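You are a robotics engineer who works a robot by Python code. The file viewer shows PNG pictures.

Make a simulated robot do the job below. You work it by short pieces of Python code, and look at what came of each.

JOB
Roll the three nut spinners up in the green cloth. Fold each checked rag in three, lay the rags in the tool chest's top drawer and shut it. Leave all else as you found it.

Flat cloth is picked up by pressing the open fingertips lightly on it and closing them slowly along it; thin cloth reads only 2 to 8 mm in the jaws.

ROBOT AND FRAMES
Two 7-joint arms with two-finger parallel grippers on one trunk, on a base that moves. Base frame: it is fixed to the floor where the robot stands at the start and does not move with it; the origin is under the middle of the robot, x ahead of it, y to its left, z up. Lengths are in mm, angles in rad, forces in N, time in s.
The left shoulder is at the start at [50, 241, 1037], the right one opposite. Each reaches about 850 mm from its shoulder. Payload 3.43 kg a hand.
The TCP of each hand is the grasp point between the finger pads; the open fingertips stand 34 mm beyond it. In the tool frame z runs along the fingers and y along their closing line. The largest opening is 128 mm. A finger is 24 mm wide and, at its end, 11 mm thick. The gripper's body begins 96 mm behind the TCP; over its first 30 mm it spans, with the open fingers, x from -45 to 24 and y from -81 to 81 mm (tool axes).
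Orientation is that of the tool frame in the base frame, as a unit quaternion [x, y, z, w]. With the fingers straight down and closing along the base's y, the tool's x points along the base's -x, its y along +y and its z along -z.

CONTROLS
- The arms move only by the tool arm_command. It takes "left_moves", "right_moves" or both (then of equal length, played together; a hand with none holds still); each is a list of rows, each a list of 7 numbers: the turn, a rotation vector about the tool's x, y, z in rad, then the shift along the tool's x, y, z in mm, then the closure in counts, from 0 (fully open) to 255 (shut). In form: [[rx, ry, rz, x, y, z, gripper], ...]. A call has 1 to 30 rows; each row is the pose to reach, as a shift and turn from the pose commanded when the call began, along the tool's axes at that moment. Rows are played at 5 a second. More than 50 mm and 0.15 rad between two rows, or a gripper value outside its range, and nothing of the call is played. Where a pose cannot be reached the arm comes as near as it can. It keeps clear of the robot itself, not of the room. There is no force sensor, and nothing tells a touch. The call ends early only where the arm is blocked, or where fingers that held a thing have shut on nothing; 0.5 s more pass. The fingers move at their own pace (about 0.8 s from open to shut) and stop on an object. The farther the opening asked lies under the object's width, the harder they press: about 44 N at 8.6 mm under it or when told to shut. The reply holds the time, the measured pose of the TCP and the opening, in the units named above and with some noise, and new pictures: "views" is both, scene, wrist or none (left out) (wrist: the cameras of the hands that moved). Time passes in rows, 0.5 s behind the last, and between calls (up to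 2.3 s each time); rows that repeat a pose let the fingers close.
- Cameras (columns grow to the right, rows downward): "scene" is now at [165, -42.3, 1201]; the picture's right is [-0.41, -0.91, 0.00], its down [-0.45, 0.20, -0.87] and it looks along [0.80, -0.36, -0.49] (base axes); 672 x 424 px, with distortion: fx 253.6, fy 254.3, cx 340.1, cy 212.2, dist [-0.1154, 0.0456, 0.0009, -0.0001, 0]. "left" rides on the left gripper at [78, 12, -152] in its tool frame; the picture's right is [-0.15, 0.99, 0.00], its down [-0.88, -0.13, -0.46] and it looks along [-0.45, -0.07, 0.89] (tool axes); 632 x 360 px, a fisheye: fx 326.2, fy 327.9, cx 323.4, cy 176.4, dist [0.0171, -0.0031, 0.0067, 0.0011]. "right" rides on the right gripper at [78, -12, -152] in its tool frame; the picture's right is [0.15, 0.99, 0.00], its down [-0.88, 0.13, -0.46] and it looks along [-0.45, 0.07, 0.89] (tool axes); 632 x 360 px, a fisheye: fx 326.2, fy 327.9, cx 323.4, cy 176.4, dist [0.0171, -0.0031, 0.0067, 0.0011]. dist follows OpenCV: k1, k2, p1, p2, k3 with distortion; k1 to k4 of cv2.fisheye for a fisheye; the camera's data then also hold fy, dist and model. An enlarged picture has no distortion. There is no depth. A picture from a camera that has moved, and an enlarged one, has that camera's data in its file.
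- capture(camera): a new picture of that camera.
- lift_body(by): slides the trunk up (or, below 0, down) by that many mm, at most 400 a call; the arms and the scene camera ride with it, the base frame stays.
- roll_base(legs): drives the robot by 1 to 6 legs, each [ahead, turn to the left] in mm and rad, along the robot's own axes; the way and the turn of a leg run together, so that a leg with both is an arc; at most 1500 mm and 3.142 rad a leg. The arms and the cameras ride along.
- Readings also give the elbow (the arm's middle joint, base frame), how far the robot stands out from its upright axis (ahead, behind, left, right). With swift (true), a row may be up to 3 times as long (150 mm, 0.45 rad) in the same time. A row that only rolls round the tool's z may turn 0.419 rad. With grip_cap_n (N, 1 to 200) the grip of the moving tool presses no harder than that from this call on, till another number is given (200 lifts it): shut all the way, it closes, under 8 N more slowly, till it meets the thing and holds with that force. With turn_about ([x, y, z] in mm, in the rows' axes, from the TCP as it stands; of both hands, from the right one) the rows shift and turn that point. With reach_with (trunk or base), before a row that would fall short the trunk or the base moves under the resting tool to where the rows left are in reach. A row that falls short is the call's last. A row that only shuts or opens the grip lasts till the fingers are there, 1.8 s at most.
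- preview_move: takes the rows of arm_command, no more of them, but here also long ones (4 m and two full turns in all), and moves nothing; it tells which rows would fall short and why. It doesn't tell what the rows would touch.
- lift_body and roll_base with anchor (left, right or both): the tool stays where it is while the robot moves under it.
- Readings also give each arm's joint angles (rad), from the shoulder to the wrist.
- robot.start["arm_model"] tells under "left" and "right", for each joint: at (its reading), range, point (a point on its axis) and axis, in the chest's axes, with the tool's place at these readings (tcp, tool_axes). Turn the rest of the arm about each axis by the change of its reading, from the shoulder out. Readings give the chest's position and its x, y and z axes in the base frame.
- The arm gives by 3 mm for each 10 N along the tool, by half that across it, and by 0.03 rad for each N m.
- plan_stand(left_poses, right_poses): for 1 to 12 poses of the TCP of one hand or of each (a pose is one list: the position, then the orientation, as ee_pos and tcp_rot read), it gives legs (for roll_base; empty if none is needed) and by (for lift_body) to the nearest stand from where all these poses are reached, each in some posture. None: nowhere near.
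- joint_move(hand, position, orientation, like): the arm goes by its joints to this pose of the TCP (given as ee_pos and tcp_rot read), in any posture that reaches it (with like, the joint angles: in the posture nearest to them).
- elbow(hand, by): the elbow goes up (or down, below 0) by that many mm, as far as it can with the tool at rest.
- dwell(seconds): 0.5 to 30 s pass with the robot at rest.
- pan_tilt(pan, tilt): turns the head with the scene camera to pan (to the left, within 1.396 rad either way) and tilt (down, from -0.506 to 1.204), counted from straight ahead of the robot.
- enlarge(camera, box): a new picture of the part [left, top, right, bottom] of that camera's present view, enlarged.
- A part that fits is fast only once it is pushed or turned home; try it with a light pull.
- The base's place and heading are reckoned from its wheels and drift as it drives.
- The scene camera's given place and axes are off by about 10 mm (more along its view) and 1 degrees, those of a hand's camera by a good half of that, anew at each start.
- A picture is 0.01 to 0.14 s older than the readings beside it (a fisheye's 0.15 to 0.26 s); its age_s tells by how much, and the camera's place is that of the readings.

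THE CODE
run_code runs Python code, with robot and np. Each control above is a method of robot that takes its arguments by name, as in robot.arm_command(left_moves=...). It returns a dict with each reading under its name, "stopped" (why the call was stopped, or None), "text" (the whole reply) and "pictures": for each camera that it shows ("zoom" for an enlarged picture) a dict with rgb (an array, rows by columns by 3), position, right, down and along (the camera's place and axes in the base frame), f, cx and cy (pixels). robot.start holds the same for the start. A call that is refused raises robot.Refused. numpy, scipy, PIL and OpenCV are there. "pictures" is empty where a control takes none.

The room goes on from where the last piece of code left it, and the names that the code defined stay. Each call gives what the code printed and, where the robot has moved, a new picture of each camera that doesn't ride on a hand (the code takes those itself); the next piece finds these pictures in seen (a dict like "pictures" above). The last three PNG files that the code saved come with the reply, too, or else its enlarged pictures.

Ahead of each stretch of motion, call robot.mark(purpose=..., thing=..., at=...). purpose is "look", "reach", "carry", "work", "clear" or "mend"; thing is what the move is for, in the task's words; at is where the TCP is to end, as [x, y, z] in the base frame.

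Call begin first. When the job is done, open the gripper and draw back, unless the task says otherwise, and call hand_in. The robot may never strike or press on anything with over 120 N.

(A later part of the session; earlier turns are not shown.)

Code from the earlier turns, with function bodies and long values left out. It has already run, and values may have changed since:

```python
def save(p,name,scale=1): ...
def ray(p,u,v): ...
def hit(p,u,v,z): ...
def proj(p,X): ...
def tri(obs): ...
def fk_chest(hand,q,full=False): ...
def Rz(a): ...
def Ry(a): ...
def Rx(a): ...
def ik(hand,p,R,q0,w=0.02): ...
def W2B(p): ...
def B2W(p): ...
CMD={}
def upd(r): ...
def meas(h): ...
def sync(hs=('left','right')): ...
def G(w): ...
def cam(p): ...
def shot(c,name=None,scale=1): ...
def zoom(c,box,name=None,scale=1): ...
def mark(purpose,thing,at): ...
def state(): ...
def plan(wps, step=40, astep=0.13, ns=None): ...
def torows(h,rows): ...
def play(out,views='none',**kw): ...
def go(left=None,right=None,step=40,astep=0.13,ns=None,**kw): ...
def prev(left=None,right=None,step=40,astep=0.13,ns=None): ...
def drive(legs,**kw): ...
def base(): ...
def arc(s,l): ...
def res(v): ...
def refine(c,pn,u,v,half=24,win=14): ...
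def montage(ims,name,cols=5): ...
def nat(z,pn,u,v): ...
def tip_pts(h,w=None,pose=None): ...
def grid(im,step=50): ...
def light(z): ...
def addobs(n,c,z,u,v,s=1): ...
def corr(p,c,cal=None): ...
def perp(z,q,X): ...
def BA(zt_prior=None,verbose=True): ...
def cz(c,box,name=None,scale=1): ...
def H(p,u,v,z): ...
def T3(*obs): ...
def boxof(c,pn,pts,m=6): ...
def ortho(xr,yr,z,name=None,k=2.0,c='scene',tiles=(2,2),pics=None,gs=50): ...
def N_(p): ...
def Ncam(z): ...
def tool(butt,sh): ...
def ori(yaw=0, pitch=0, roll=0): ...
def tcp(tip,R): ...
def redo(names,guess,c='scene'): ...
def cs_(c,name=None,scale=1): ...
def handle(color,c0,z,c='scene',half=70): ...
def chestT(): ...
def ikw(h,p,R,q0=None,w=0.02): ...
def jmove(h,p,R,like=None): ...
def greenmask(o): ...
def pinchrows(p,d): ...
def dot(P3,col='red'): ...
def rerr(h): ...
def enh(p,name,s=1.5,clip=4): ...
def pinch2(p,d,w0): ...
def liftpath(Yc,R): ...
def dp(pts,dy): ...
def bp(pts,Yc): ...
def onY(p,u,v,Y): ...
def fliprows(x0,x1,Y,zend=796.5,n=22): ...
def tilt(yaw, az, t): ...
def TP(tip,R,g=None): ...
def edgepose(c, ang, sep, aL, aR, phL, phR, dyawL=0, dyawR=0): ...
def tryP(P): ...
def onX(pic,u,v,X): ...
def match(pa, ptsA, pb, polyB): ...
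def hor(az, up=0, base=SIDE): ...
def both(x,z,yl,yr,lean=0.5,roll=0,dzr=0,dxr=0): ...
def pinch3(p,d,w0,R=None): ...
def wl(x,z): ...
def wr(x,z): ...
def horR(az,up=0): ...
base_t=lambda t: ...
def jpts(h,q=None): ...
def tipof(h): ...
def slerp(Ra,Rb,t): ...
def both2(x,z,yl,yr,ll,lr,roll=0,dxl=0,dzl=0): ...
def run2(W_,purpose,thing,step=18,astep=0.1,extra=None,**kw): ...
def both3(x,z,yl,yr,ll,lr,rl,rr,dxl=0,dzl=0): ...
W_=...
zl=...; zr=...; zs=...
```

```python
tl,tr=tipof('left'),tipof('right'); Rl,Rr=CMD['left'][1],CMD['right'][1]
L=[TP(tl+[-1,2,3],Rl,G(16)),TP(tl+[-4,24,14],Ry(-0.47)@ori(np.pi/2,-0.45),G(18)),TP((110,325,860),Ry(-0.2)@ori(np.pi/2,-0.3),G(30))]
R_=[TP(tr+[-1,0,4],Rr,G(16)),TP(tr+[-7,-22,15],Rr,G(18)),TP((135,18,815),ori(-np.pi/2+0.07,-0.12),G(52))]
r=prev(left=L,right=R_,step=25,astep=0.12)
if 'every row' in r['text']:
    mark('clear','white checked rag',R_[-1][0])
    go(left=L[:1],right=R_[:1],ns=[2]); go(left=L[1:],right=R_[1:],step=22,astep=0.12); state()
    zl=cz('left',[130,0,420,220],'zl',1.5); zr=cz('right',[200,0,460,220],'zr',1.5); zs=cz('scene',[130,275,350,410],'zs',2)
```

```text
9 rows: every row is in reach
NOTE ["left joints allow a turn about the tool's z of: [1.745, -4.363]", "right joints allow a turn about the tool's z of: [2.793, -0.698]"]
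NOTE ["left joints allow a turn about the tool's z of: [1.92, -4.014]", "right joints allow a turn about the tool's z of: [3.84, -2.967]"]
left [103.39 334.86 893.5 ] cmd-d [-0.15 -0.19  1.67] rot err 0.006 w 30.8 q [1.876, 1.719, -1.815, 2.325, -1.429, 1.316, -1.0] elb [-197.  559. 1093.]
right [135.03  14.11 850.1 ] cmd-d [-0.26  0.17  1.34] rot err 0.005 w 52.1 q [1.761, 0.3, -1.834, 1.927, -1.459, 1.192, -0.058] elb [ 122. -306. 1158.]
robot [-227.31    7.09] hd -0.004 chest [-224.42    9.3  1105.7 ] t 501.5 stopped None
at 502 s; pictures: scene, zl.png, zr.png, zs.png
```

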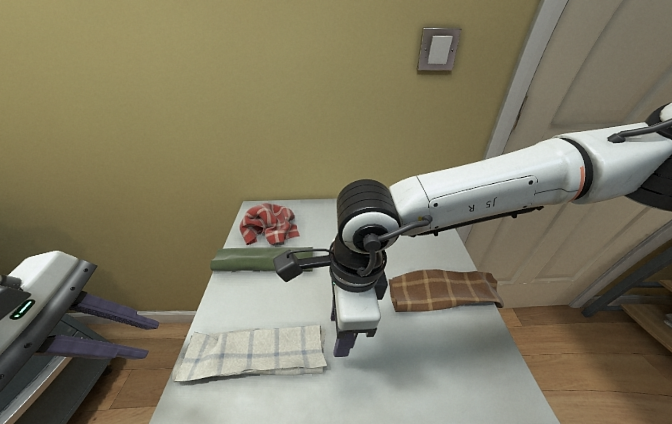

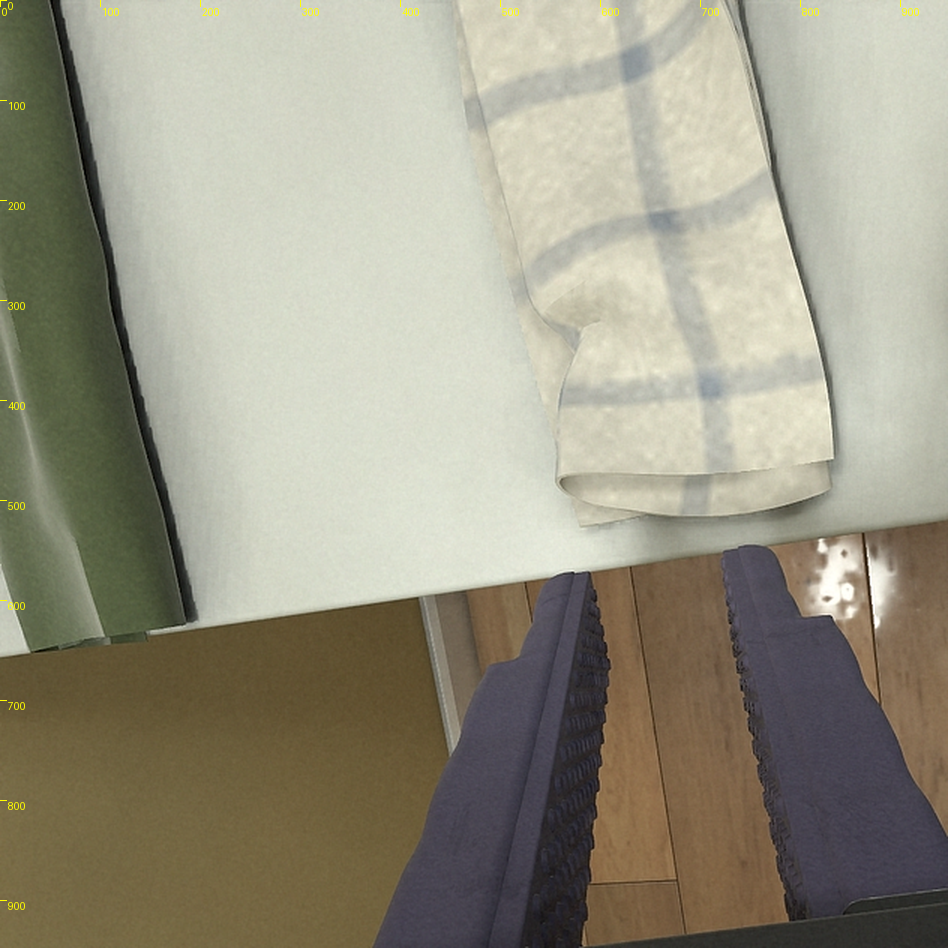

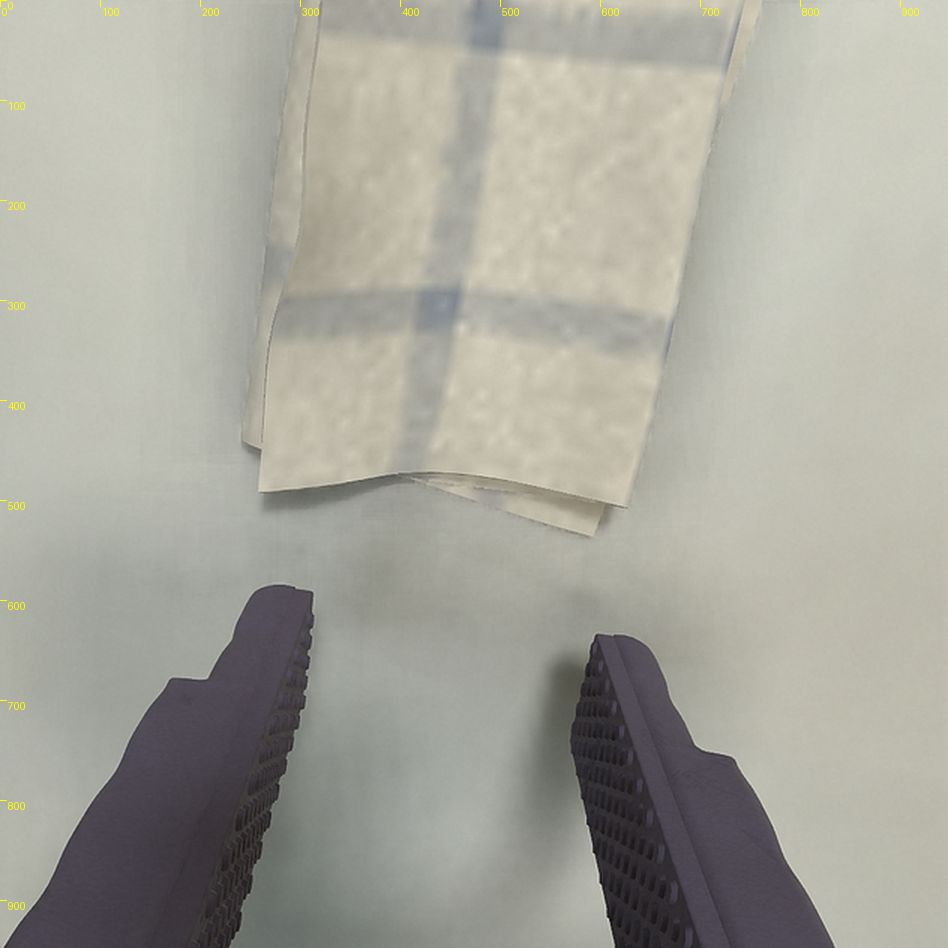

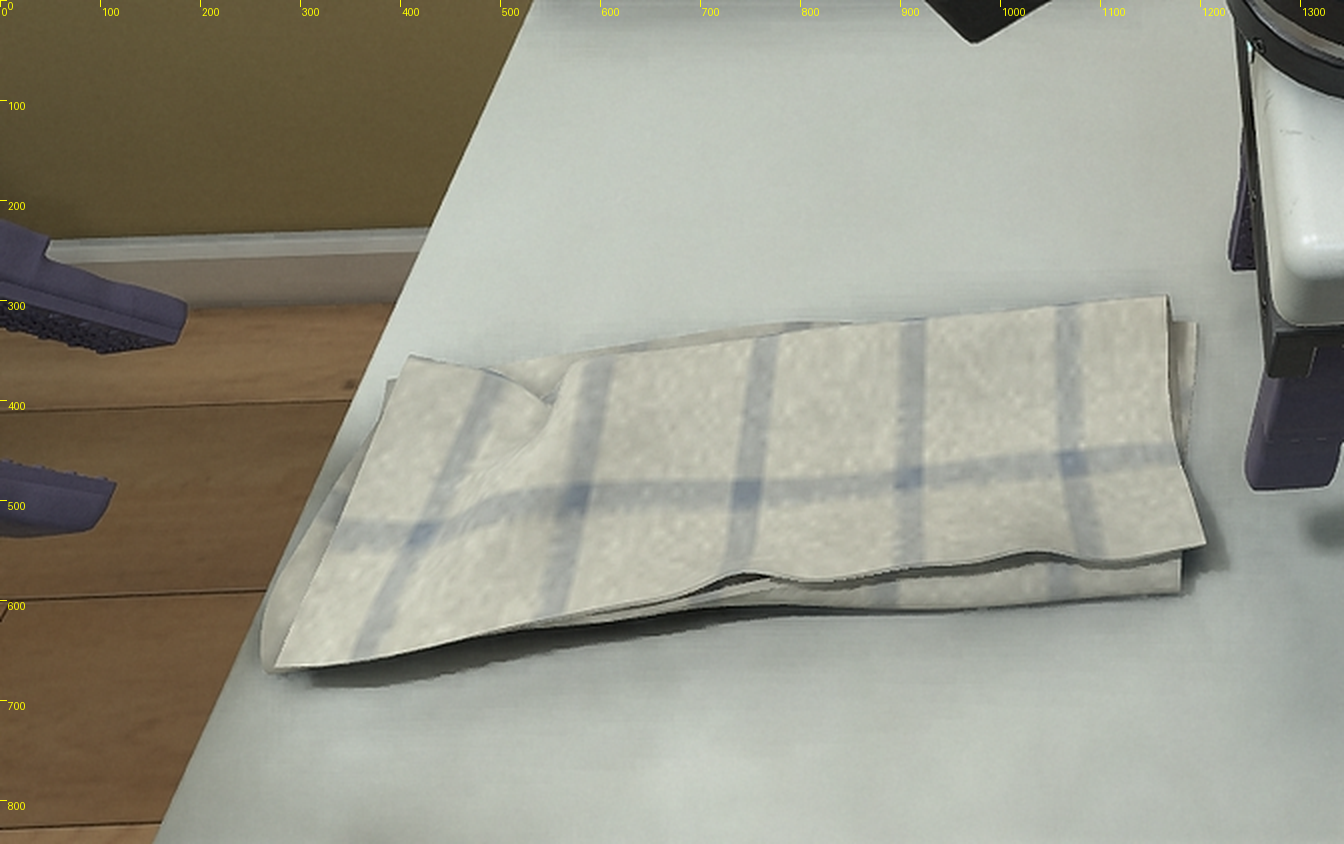

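```python
print([H(zr,u,v,783).round() for u,v in [(242,442),(260,492),(592,537),(628,508)]],[H(zl,u,v,783).round() for u,v in [(580,527),(832,490),(700,516)]])
Rp=ori(-np.pi/2+0.06,0)
R_=[TP((131,24,790),Rp,G(54)),TP((130.5,30,780),Rp,G(54))]
R2=[TP((127.3,84,780),Rp,G(54))]
r=prev(right=R_+R2,step=15)
if 'every row' in r['text']:
    mark('work','white checked rag, slide to the table edge',R2[-1][0])
    go(right=R_+R2,ns=[2,2,6]); state()
    zl=cz('left',[200,40,460,260],'zl',1.5); zr=cz('right',[200,0,460,220],'zr',1.5); zs=cz('scene',[110,275,330,410],'zs',2)
```

```text
[array([ 85.,  49., 783.]), array([ 90.,  40., 783.]), array([162.,  46., 783.]), array([167.,  54., 783.])] [array([153., 302., 783.]), array([ 74., 303., 783.]), array([114., 305., 783.])]
7 rows: every row is in reach
NOTE ["right joints allow a turn about the tool's z of: [2.967, -2.967]"]
left [103.17 335.04 893.2 ] cmd-d [-0.37 -0.01  1.37] rot err 0.004 w 30.8 q [1.876, 1.721, -1.815, 2.327, -1.429, 1.314, -1.0] elb [-197.  560. 1093.]
right [126.66  83.52 814.6 ] cmd-d [-0.64 -0.48  0.6 ] rot err 0.004 w 54.0 q [1.707, -0.037, -1.874, 1.663, -1.454, 1.257, 0.023] elb [ 132. -203. 1142.]
robot [-227.31    7.09] hd -0.004 chest [-224.44    9.5  1105.7 ] t 503.9 stopped None
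at 504 s; pictures: scene, zl.png, zr.png, zs.png
```

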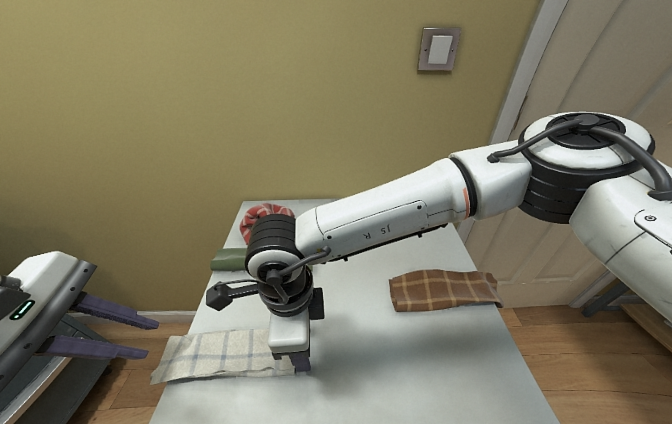

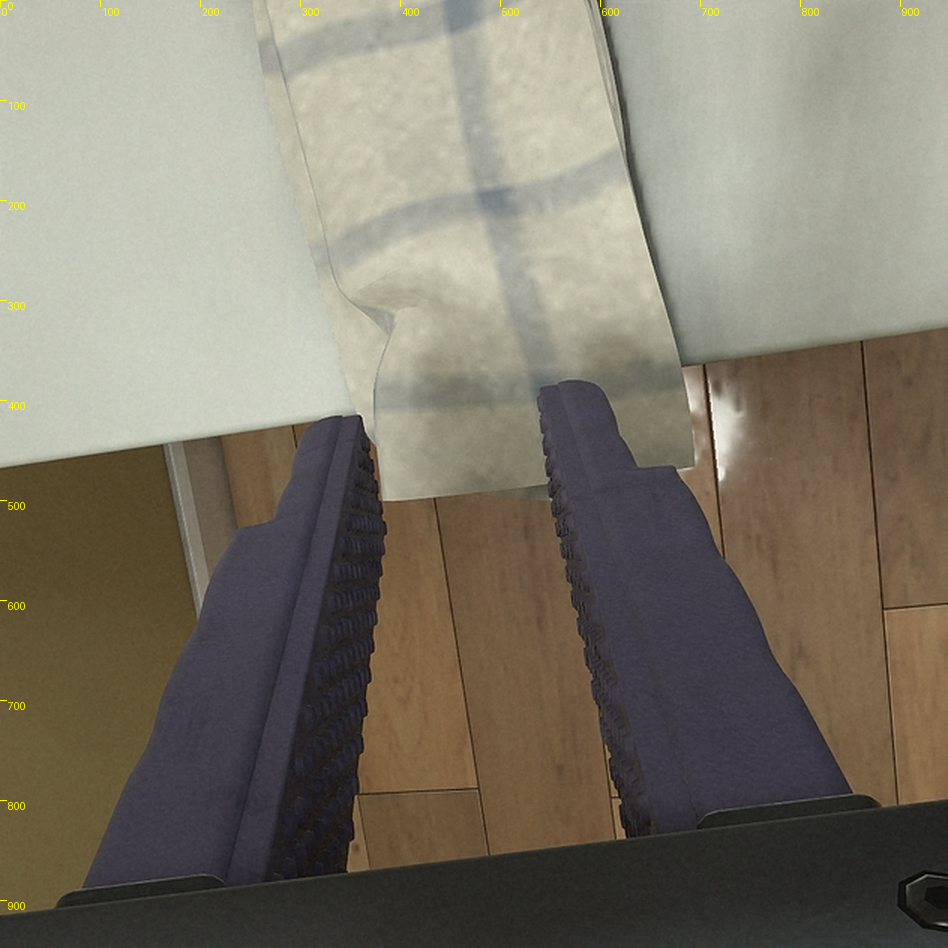

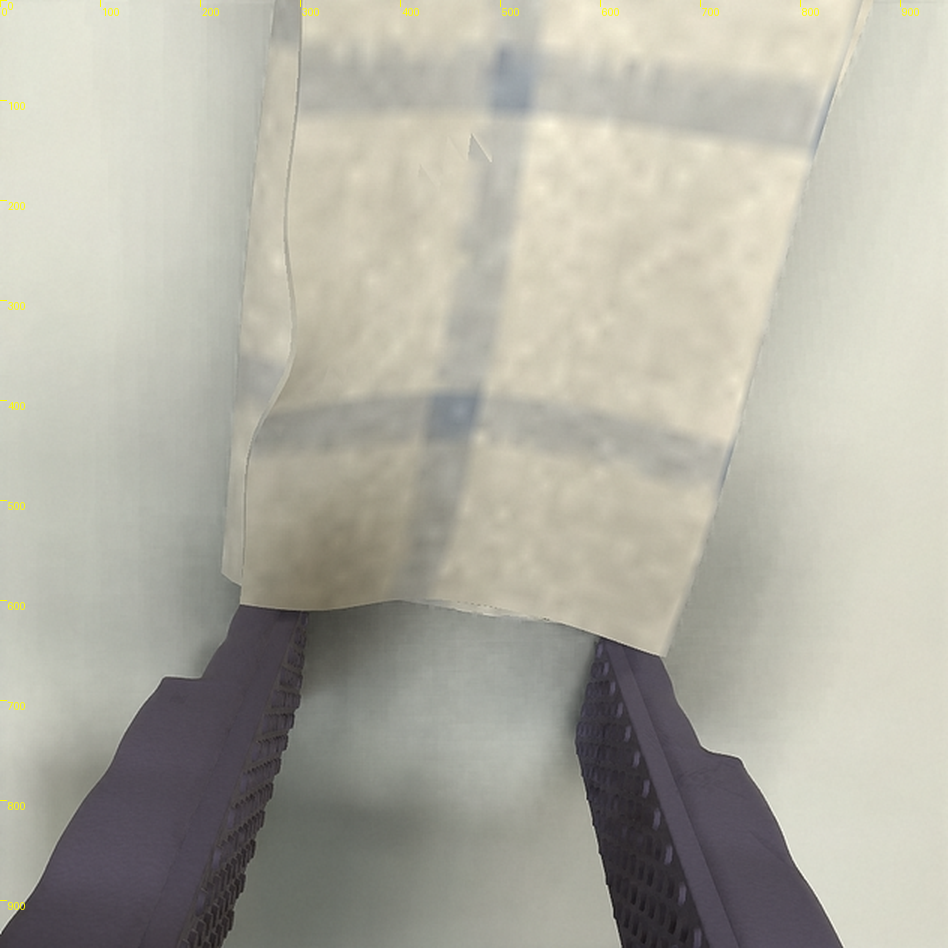

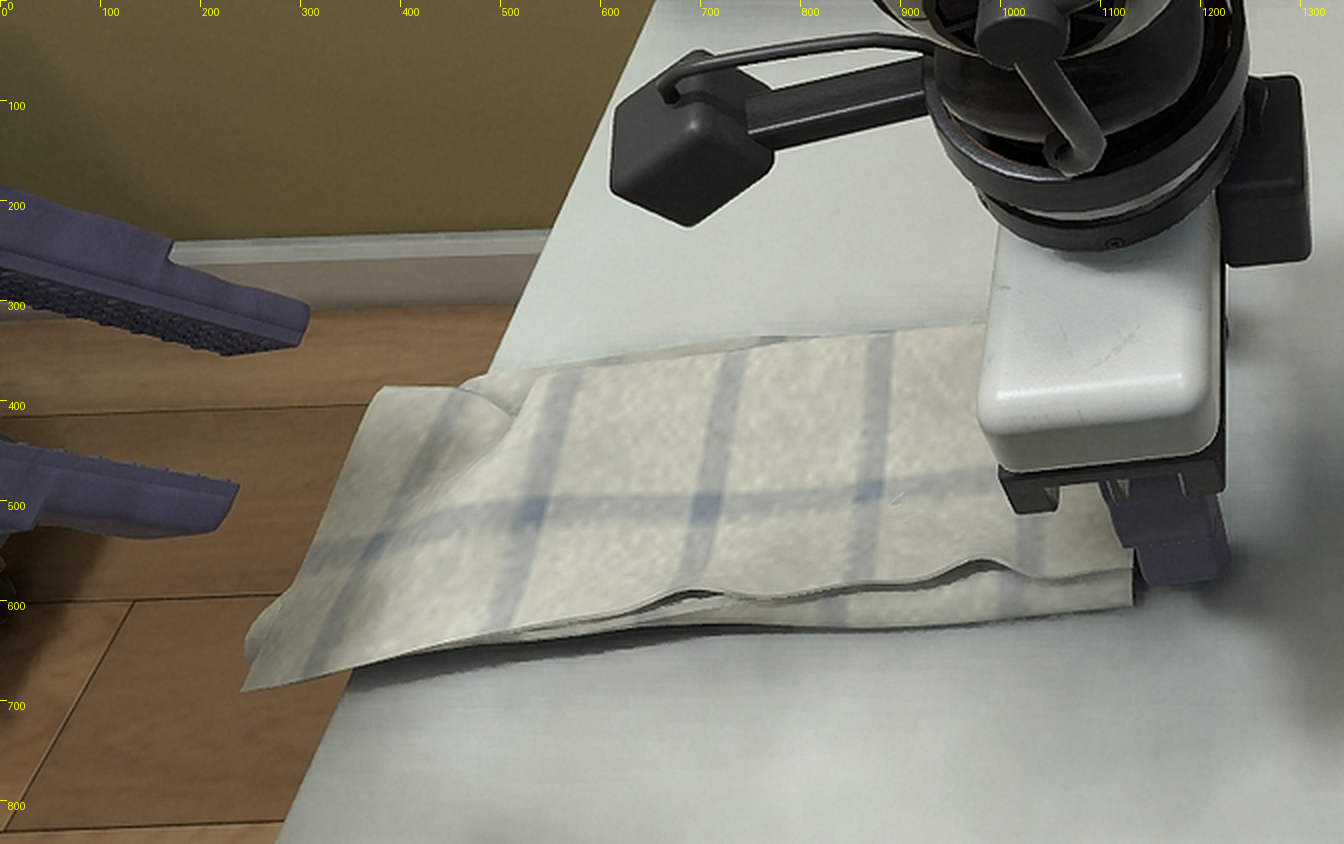

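```python
R_=[TP((128,70,786),Rp,G(54)),TP((140,20,840),ori(-np.pi/2+0.06,-0.2),G(40)),TP((160,-30,890),ori(-np.pi/2,-0.45),G(32))]
r=prev(right=R_,step=35)
if 'every row' in r['text']:
    mark('clear','white checked rag',R_[-1][0])
    go(right=R_,step=35); state()
    zs=cz('scene',[228,196,310,252],'zs',2); b=cs_('right','b',1.5); c=cs_('left','c',1.5)
```

```text
7 rows: every row is in reach
NOTE ["right joints allow a turn about the tool's z of: [4.014, -2.618]"]
left [103.16 335.14 893.2 ] cmd-d [-0.38  0.09  1.37] rot err 0.004 w 30.8 q [1.876, 1.721, -1.815, 2.327, -1.429, 1.314, -1.002] elb [-197.  560. 1093.]
right [159.63 -45.25 922.4 ] cmd-d [-0.37 -0.46  1.78] rot err 0.003 w 31.9 q [1.768, 0.757, -1.698, 2.068, -1.306, 1.079, -0.314] elb [  59. -431. 1150.]
robot [-227.31    7.09] hd -0.004 chest [-224.45    9.6  1105.7 ] t 506.3 stopped None
at 506 s; pictures: scene, zs.png, b.png, c.png
```

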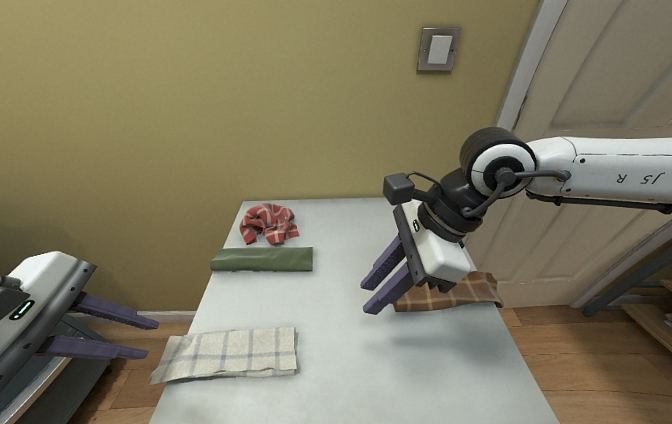

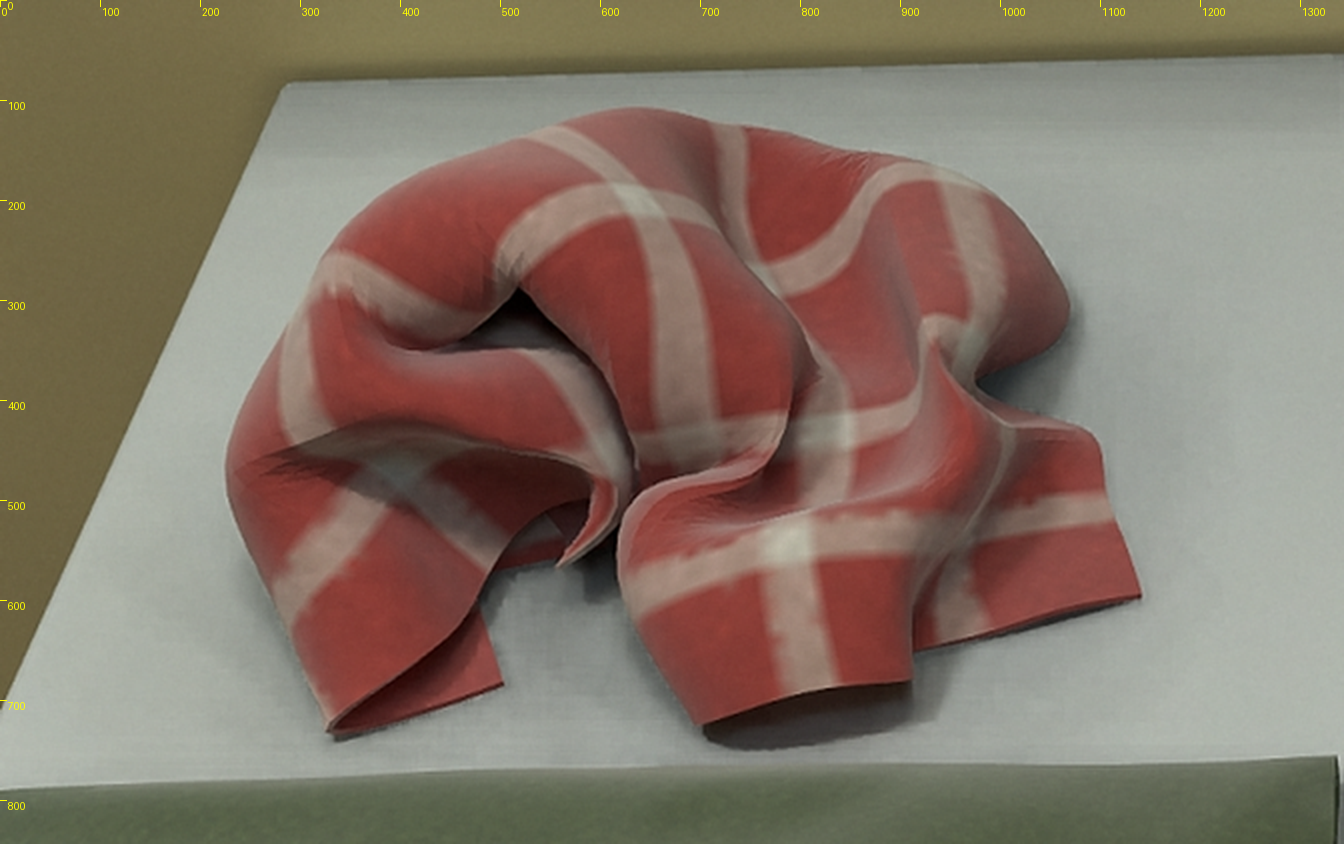

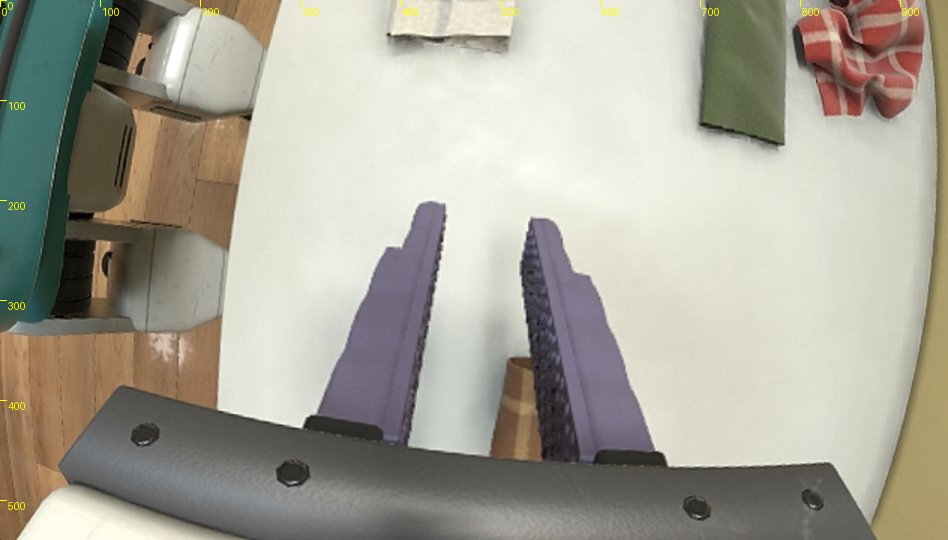

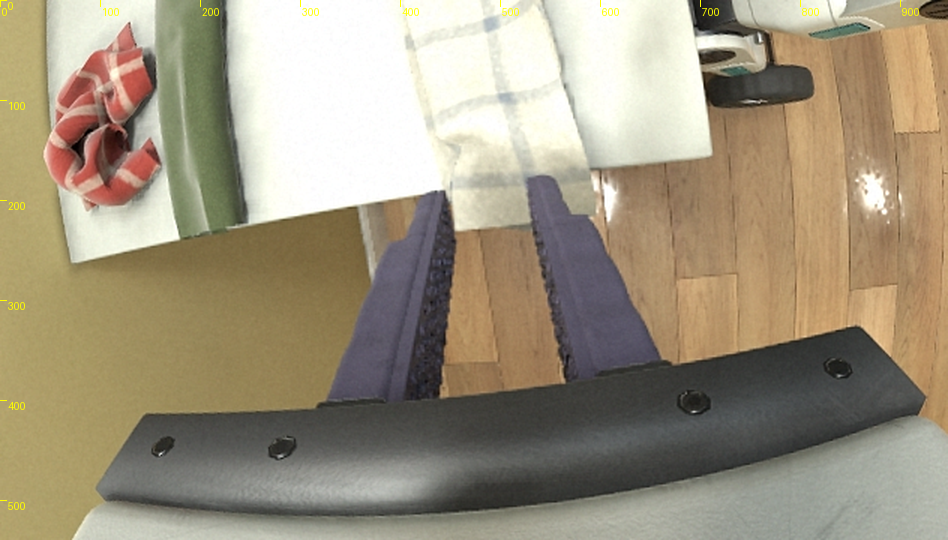

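```python
for u,v in [(1140,596),(915,650),(1095,435),(503,685),(330,732)]: print(H(zs,u,v,782).round())
Rg=ori(np.radians(142),-0.22)
L=[TP((250,260,880),ori(np.radians(115),-0.3),G(36)),TP((425,145,835),Rg,G(36))]
r=prev(left=L+[TP((438,136,779),Rg,G(36))],step=45)
if 'every row' in r['text']:
    mark('reach','red checked rag, corner',L[-1][0])
    go(left=L,step=45); state()
    c=cs_('left','c',2); zl=cz('left',[220,40,420,240],'zl',2)
```

```text
[422. 115. 782.]
[410. 154. 782.]
[466. 128. 782.]
[404. 225. 782.]
[394. 252. 782.]
12 rows: every row is in reach
NOTE ["left joints allow a turn about the tool's z of: [2.967, -3.142]"]
left [418.35 149.82 869.3 ] cmd-d [-0.81  0.25  1.12] rot err 0.006 w 36.1 q [1.696, 0.344, -1.869, 0.983, -1.311, 1.21, -0.059] elb [ 123.  336. 1138.]
right [159.81 -45.03 921.8 ] cmd-d [-0.19 -0.24  1.18] rot err 0.003 w 31.9 q [1.768, 0.754, -1.698, 2.066, -1.306, 1.079, -0.311] elb [  59. -430. 1150.]
robot [-227.42    7.17] hd -0.004 chest [-224.53    9.39 1105.8 ] t 508.7 stopped None
at 509 s; pictures: scene, c.png, zl.png
```

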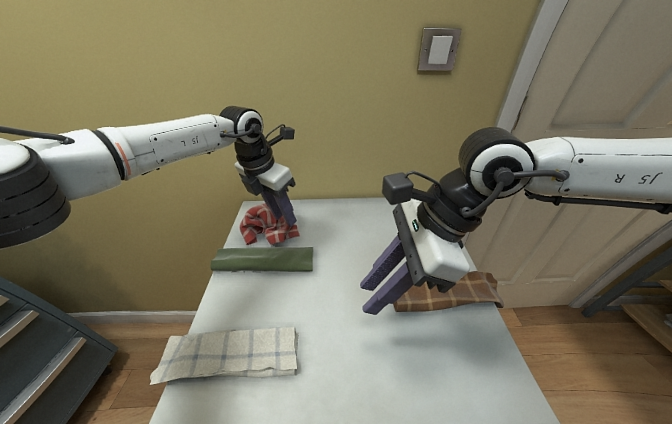

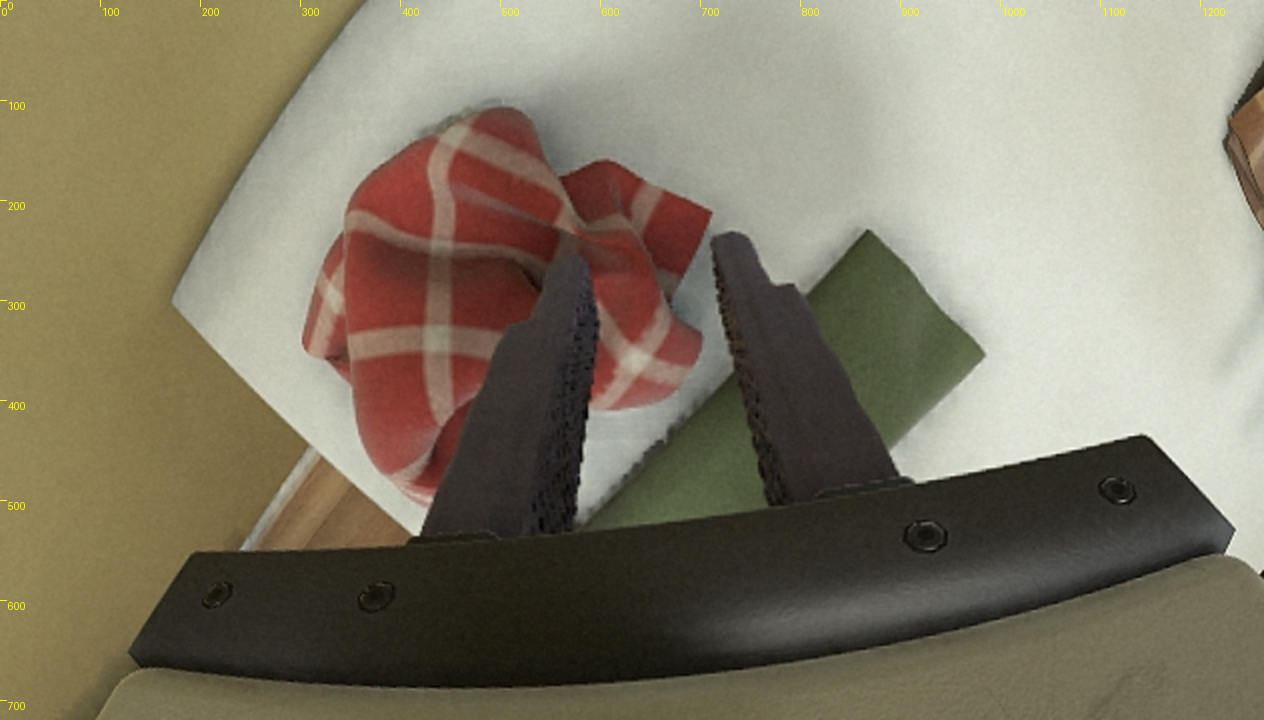

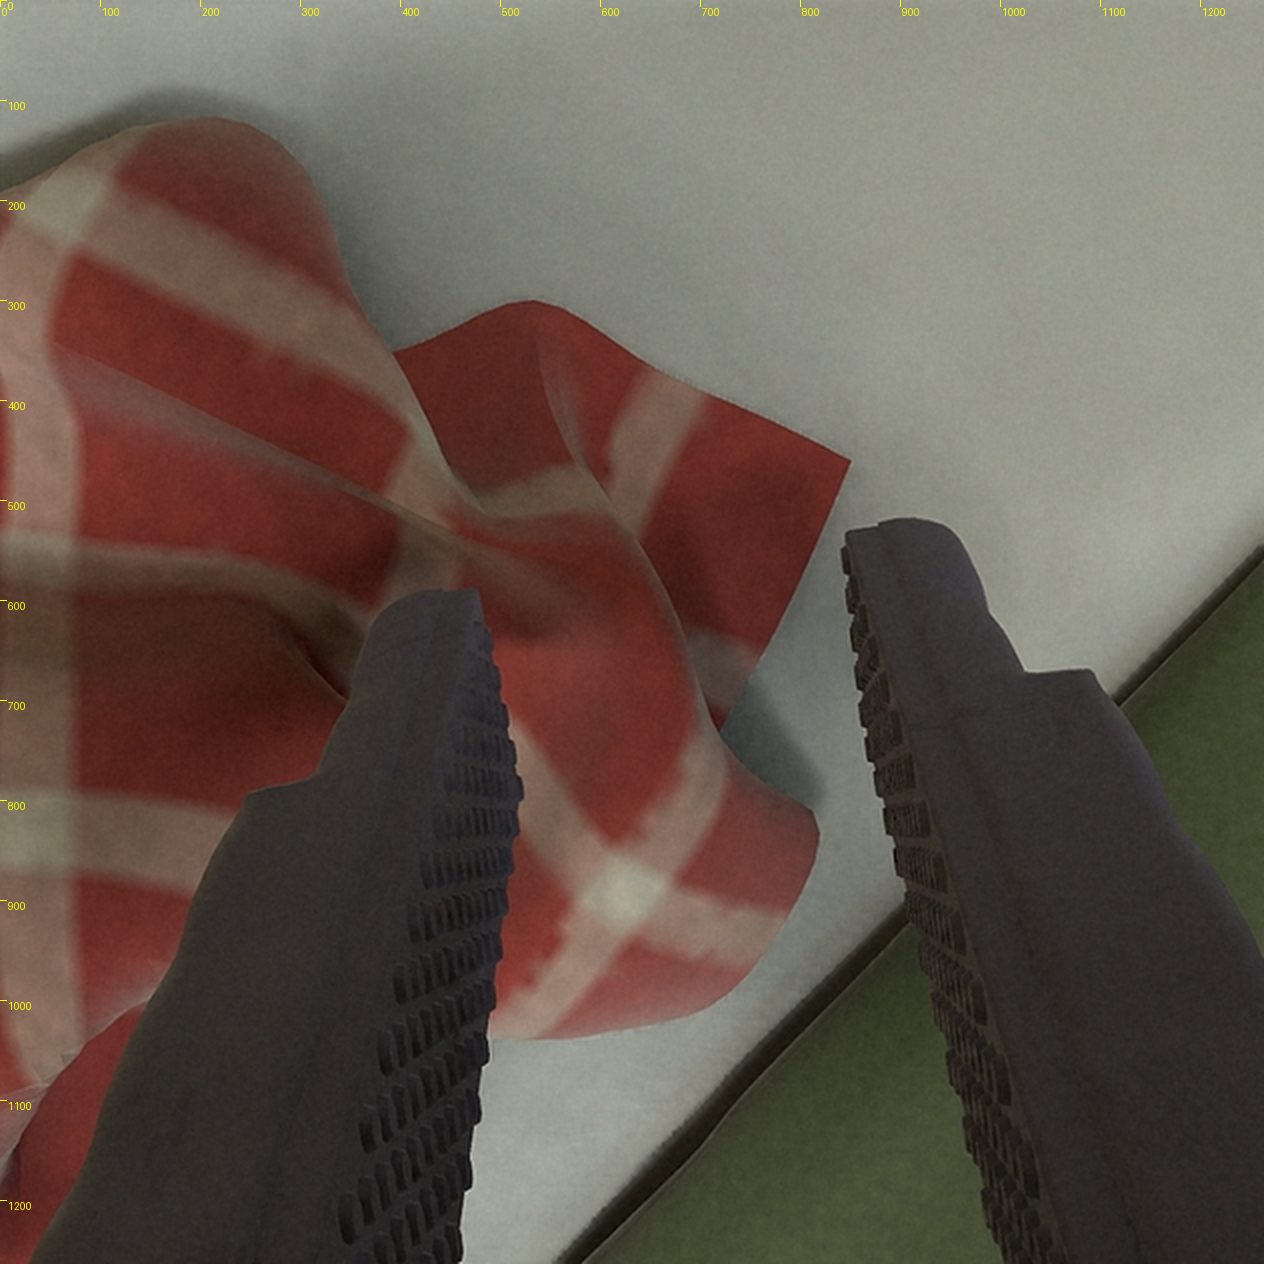

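```python
print('C1',T3((zl,851,460),(zs,1141,596)))
print('stripe side',T3((zl,678,385),(zs,1112,507)))
print('peak',T3((zl,535,300),(zs,1092,432)))
print('cross',T3((zl,625,895),(zs,790,540)))
print('arch stripe',T3((zl,765,940),(zs,808,688)))
print('arch right',T3((zl,815,812),(zs,910,680)))
match(zl,[(570,455),(630,530),(680,620),(710,720)],zs,[(1092,432),(1050,430),(1010,430),(1005,470),(975,530),(930,575),(912,620),(910,680)])
print('under',H(zl,722,733,782).round())
```

```text
C1 (array([421.75, 116.64, 782.38]), [1.7, 1.7])
stripe side (array([444.29, 124.52, 783.33]), [2.3, 2.3])
peak (array([464.23, 129.71, 784.2 ]), [1.9, 1.9])
cross (array([407.86, 171.93, 812.03]), [1.4, 1.4])
arch stripe (array([387.94, 167.93, 796.15]), [1.1, 1.1])
arch right (array([394.17, 152.18, 790.97]), [1.0, 1.0])
(570, 455) [1003.  475.] [447.8 142.  789.1] [0.0, 0.0]
(630, 530) [986. 508.] [436.2 143.3 791.7] [0.0, 0.0]
(680, 620) [955. 550.] [424.1 147.  793.1] [0.0, 0.0]
(710, 720) [911. 646.] [411.1 154.8 782.2] [0.2, 0.2]
under [409. 155. 782.]
at 509 s; pictures: none, as the robot has not moved
```

```python
Rg=ori(np.radians(187),-0.33)
tipg=np.array([407,169,787.])
L=[TP(tipg-38*Rg[:,2],Rg,G(50)),TP(tipg,Rg,G(50))]
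r=prev(left=L,step=25)
if 'every row' in r['text']:
    mark('reach','red checked rag',L[-1][0])
    go(left=L+[(None,None,255)],step=22); state()
    zl=cz('left',[200,20,440,260],'zl',1.5); zs=cz('scene',[228,186,310,252],'zs',2)
```

```text
9 rows: every row is in reach
NOTE ["left joints allow a turn about the tool's z of: [4.014, -1.92]"]
left [395.47 167.63 820.  ] cmd-d [-0.59 -0.02  0.83] rot err 0.003 w 2.7 q [1.742, 0.398, -2.073, 1.321, -1.607, 1.026, 1.093] elb [ 116.  354. 1147.]
right [159.82 -45.13 921.7 ] cmd-d [-0.18 -0.34  1.08] rot err 0.003 w 31.9 q [1.765, 0.756, -1.7, 2.066, -1.309, 1.077, -0.311] elb [  59. -430. 1151.]
robot [-227.31    7.09] hd -0.004 chest [-224.52    9.29 1106.9 ] t 511.6 stopped None
at 512 s; pictures: scene, zl.png, zs.png
```

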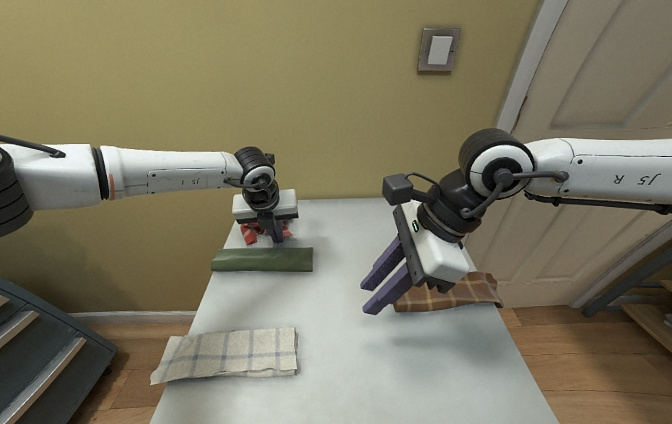

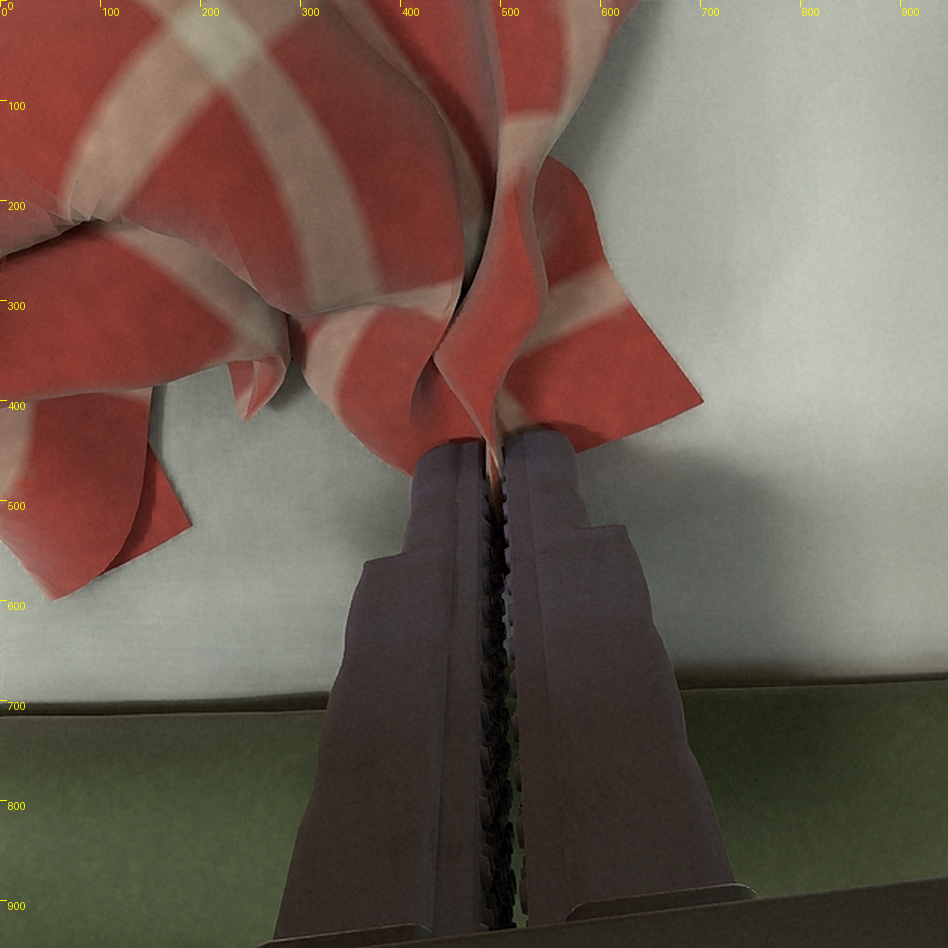

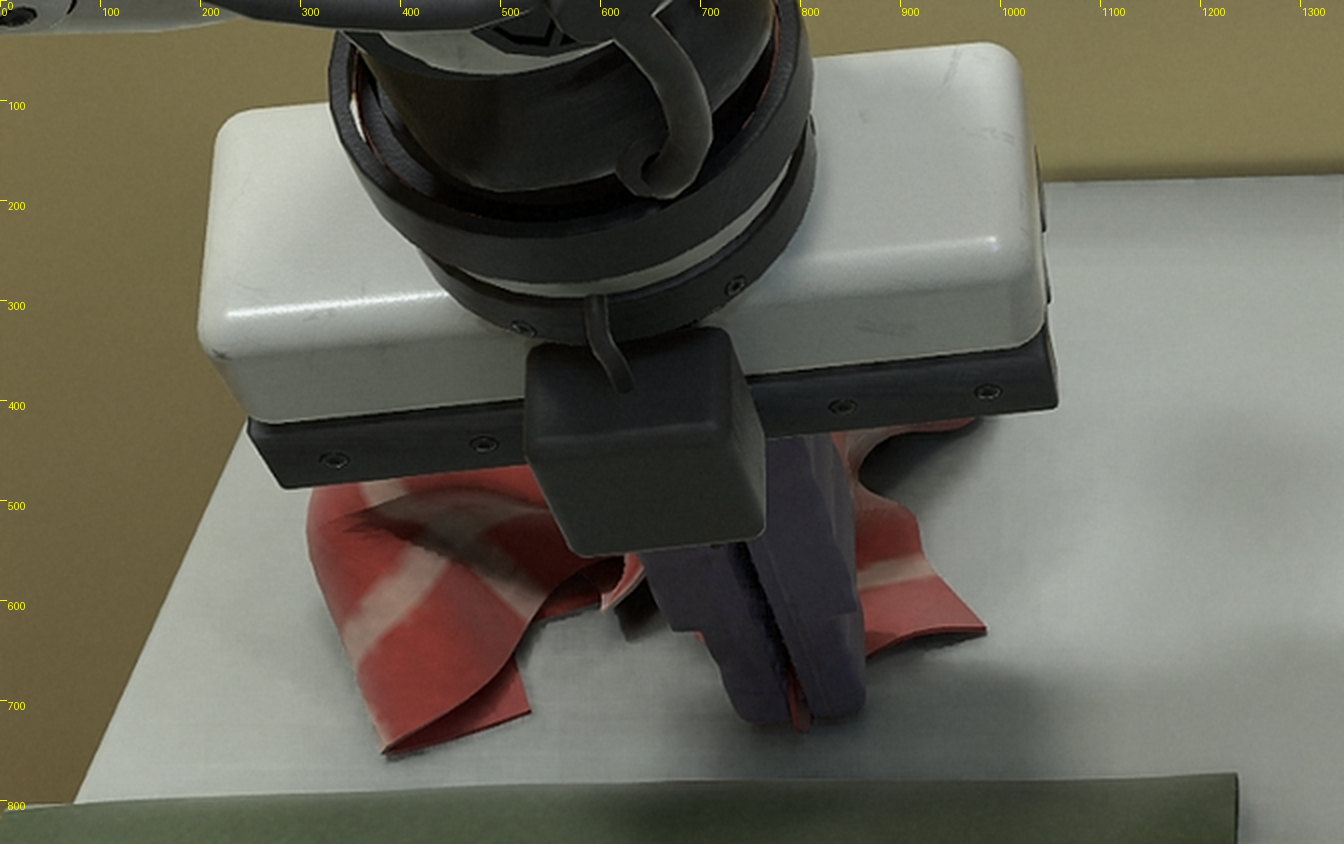

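```python
L=[TP((407,170,900),ori(np.radians(190),-0.4)),TP((400,178,1040),ori(np.radians(200),-0.6)),TP((365,185,1135),ori(np.radians(212),-0.72)),TP((280,190,1165),ori(np.radians(222),-0.72))]
Rr0=CMD['right'][1]; Rr1=hor(0.87,0); tr=tipof('right'); er=np.array([165,50,1000.])
R_=[TP(tr+(er-tr)*t+[0,-25*np.sin(np.pi*t),20*np.sin(np.pi*t)],slerp(Rr0,Rr1,t),G(32)) for t in (0.25,0.5,0.75,1)]
r=prev(left=L,right=R_,step=40)
if 'every row' in r['text']:
    mark('carry','red checked rag, lift to hang',L[-1][0])
    go(left=L,right=R_,step=36); state(); print(jpts('right').round())
```

```text
13 rows: right hand would fall short: row 9, 10, 11, 12, 13 (row 9: joint 4 at its end (1 is at the shoulder); short by 6.0 mm and 0.052 rad; the last pose is in reach with the trunk moved by 50.0 mm; with reach_with the robot looks for a place from which the rows are in reach)
at 512 s; pictures: scene
```

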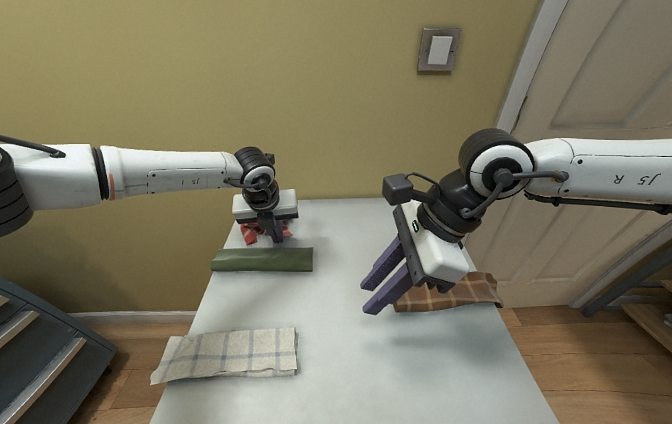

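```python
a=cs_('scene','a',2); b=cs_('right','b',2)
```

```text
at 512 s; pictures: a.png, b.png
```

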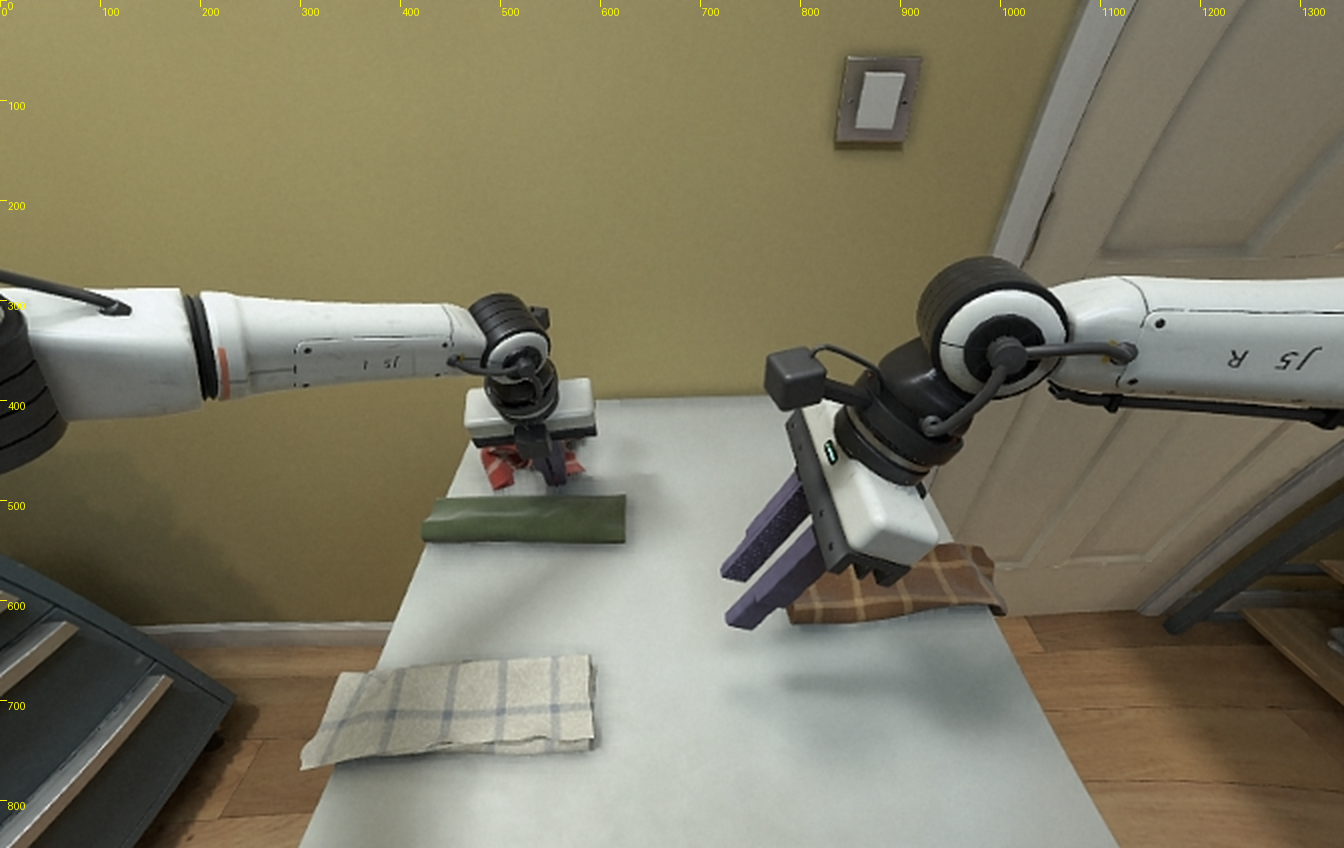

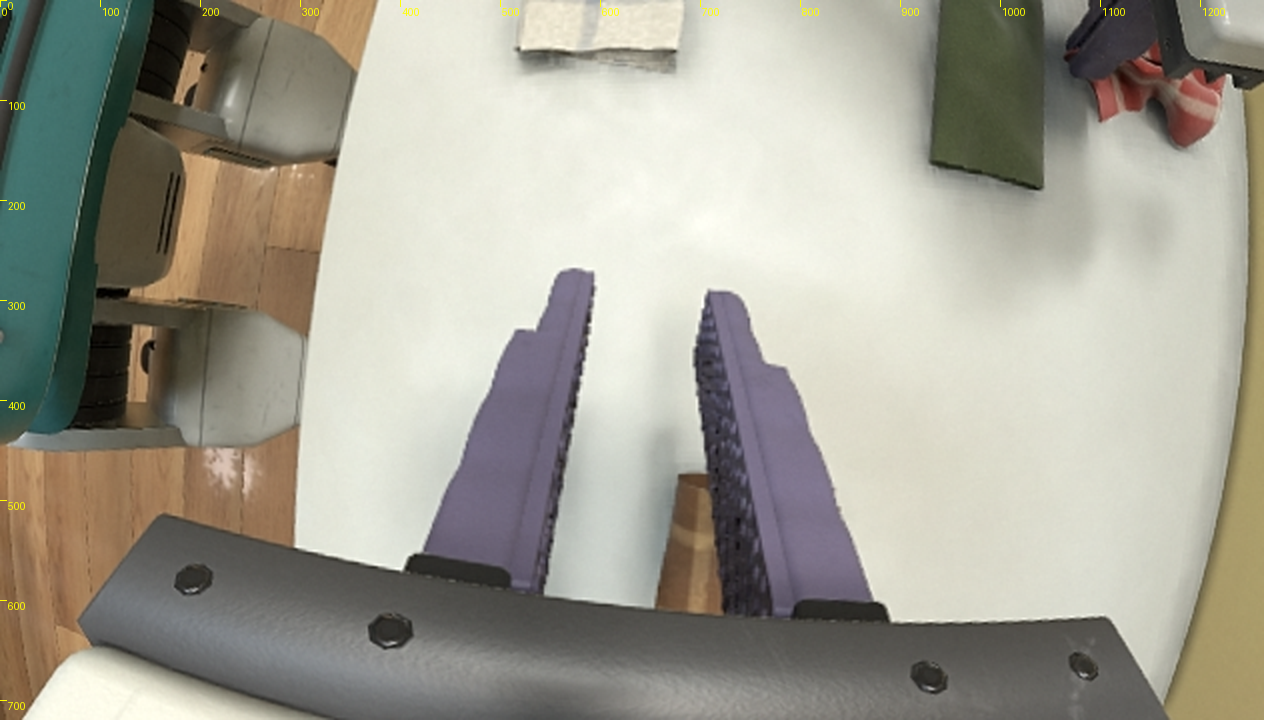

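```python
L=[TP((407,170,900),ori(np.radians(190),-0.4)),TP((400,178,1040),ori(np.radians(200),-0.6)),TP((370,188,1135),ori(np.radians(212),-0.72)),TP((305,198,1165),ori(np.radians(222),-0.72))]
Rr1=hor(0.9,0); er=np.array([205,75,1000.])
R_=[TP(tr+(er-tr)*t+[20*np.sin(np.pi*t),-10*np.sin(np.pi*t),10*np.sin(np.pi*t)],slerp(Rr0,Rr1,t),G(32)) for t in (0.25,0.5,0.75,1)]
r=prev(left=L,right=R_,step=40)
if 'every row' in r['text']:
    mark('carry','red checked rag, lift to hang',L[-1][0])
    go(left=L,right=R_,step=36); state(); print(jpts('right').round())
```

```text
13 rows: every row is in reach
NOTE ["left joints allow a turn about the tool's z of: [4.712, -1.222]", "right joints allow a turn about the tool's z of: [1.571, -3.316]"]
left [ 287.9   182.93 1191.3 ] cmd-d [-0.44 -0.07  0.74] rot err 0.002 w 2.7 q [2.489, 0.332, -1.943, 1.536, -1.435, 1.751, 1.709] elb [  14.  333. 1340.]
right [ 183.79   47.77 1000.8 ] cmd-d [-0.07 -0.6   0.8 ] rot err 0.005 w 31.9 q [0.29, 0.476, -0.742, 2.41, -2.847, 0.653, 0.311] elb [ -81. -363.  841.]
robot [-227.31    7.09] hd -0.004 chest [-224.31    9.21 1106.6 ] t 515.2 stopped None
[[-175. -168. 1107.]
 [-175. -232. 1107.]
 [-152. -275. 1027.]
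 [ -81. -362.  841.]
 [ -33. -289.  883.]
 [  38. -137. 1001.]
 [  72.  -94. 1001.]
 [ 184.   48. 1001.]]
at 515 s; pictures: scene
```

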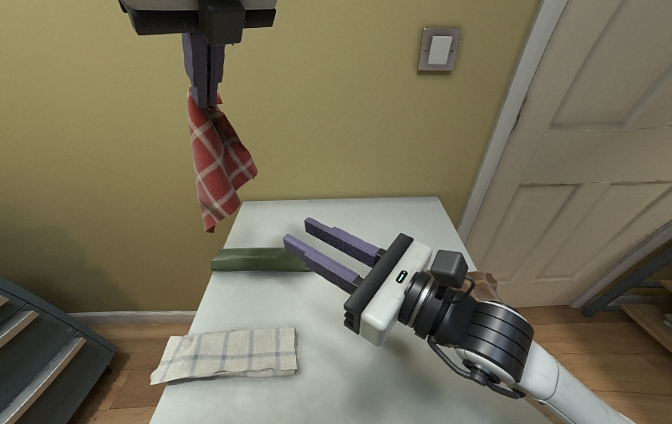

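```python
b=cs_('right','b',2); zs=cz('scene',[150,75,290,245],'zs',2); c=cs_('left','c',1.5)
```

```text
at 519 s; pictures: b.png, zs.png, c.png
```

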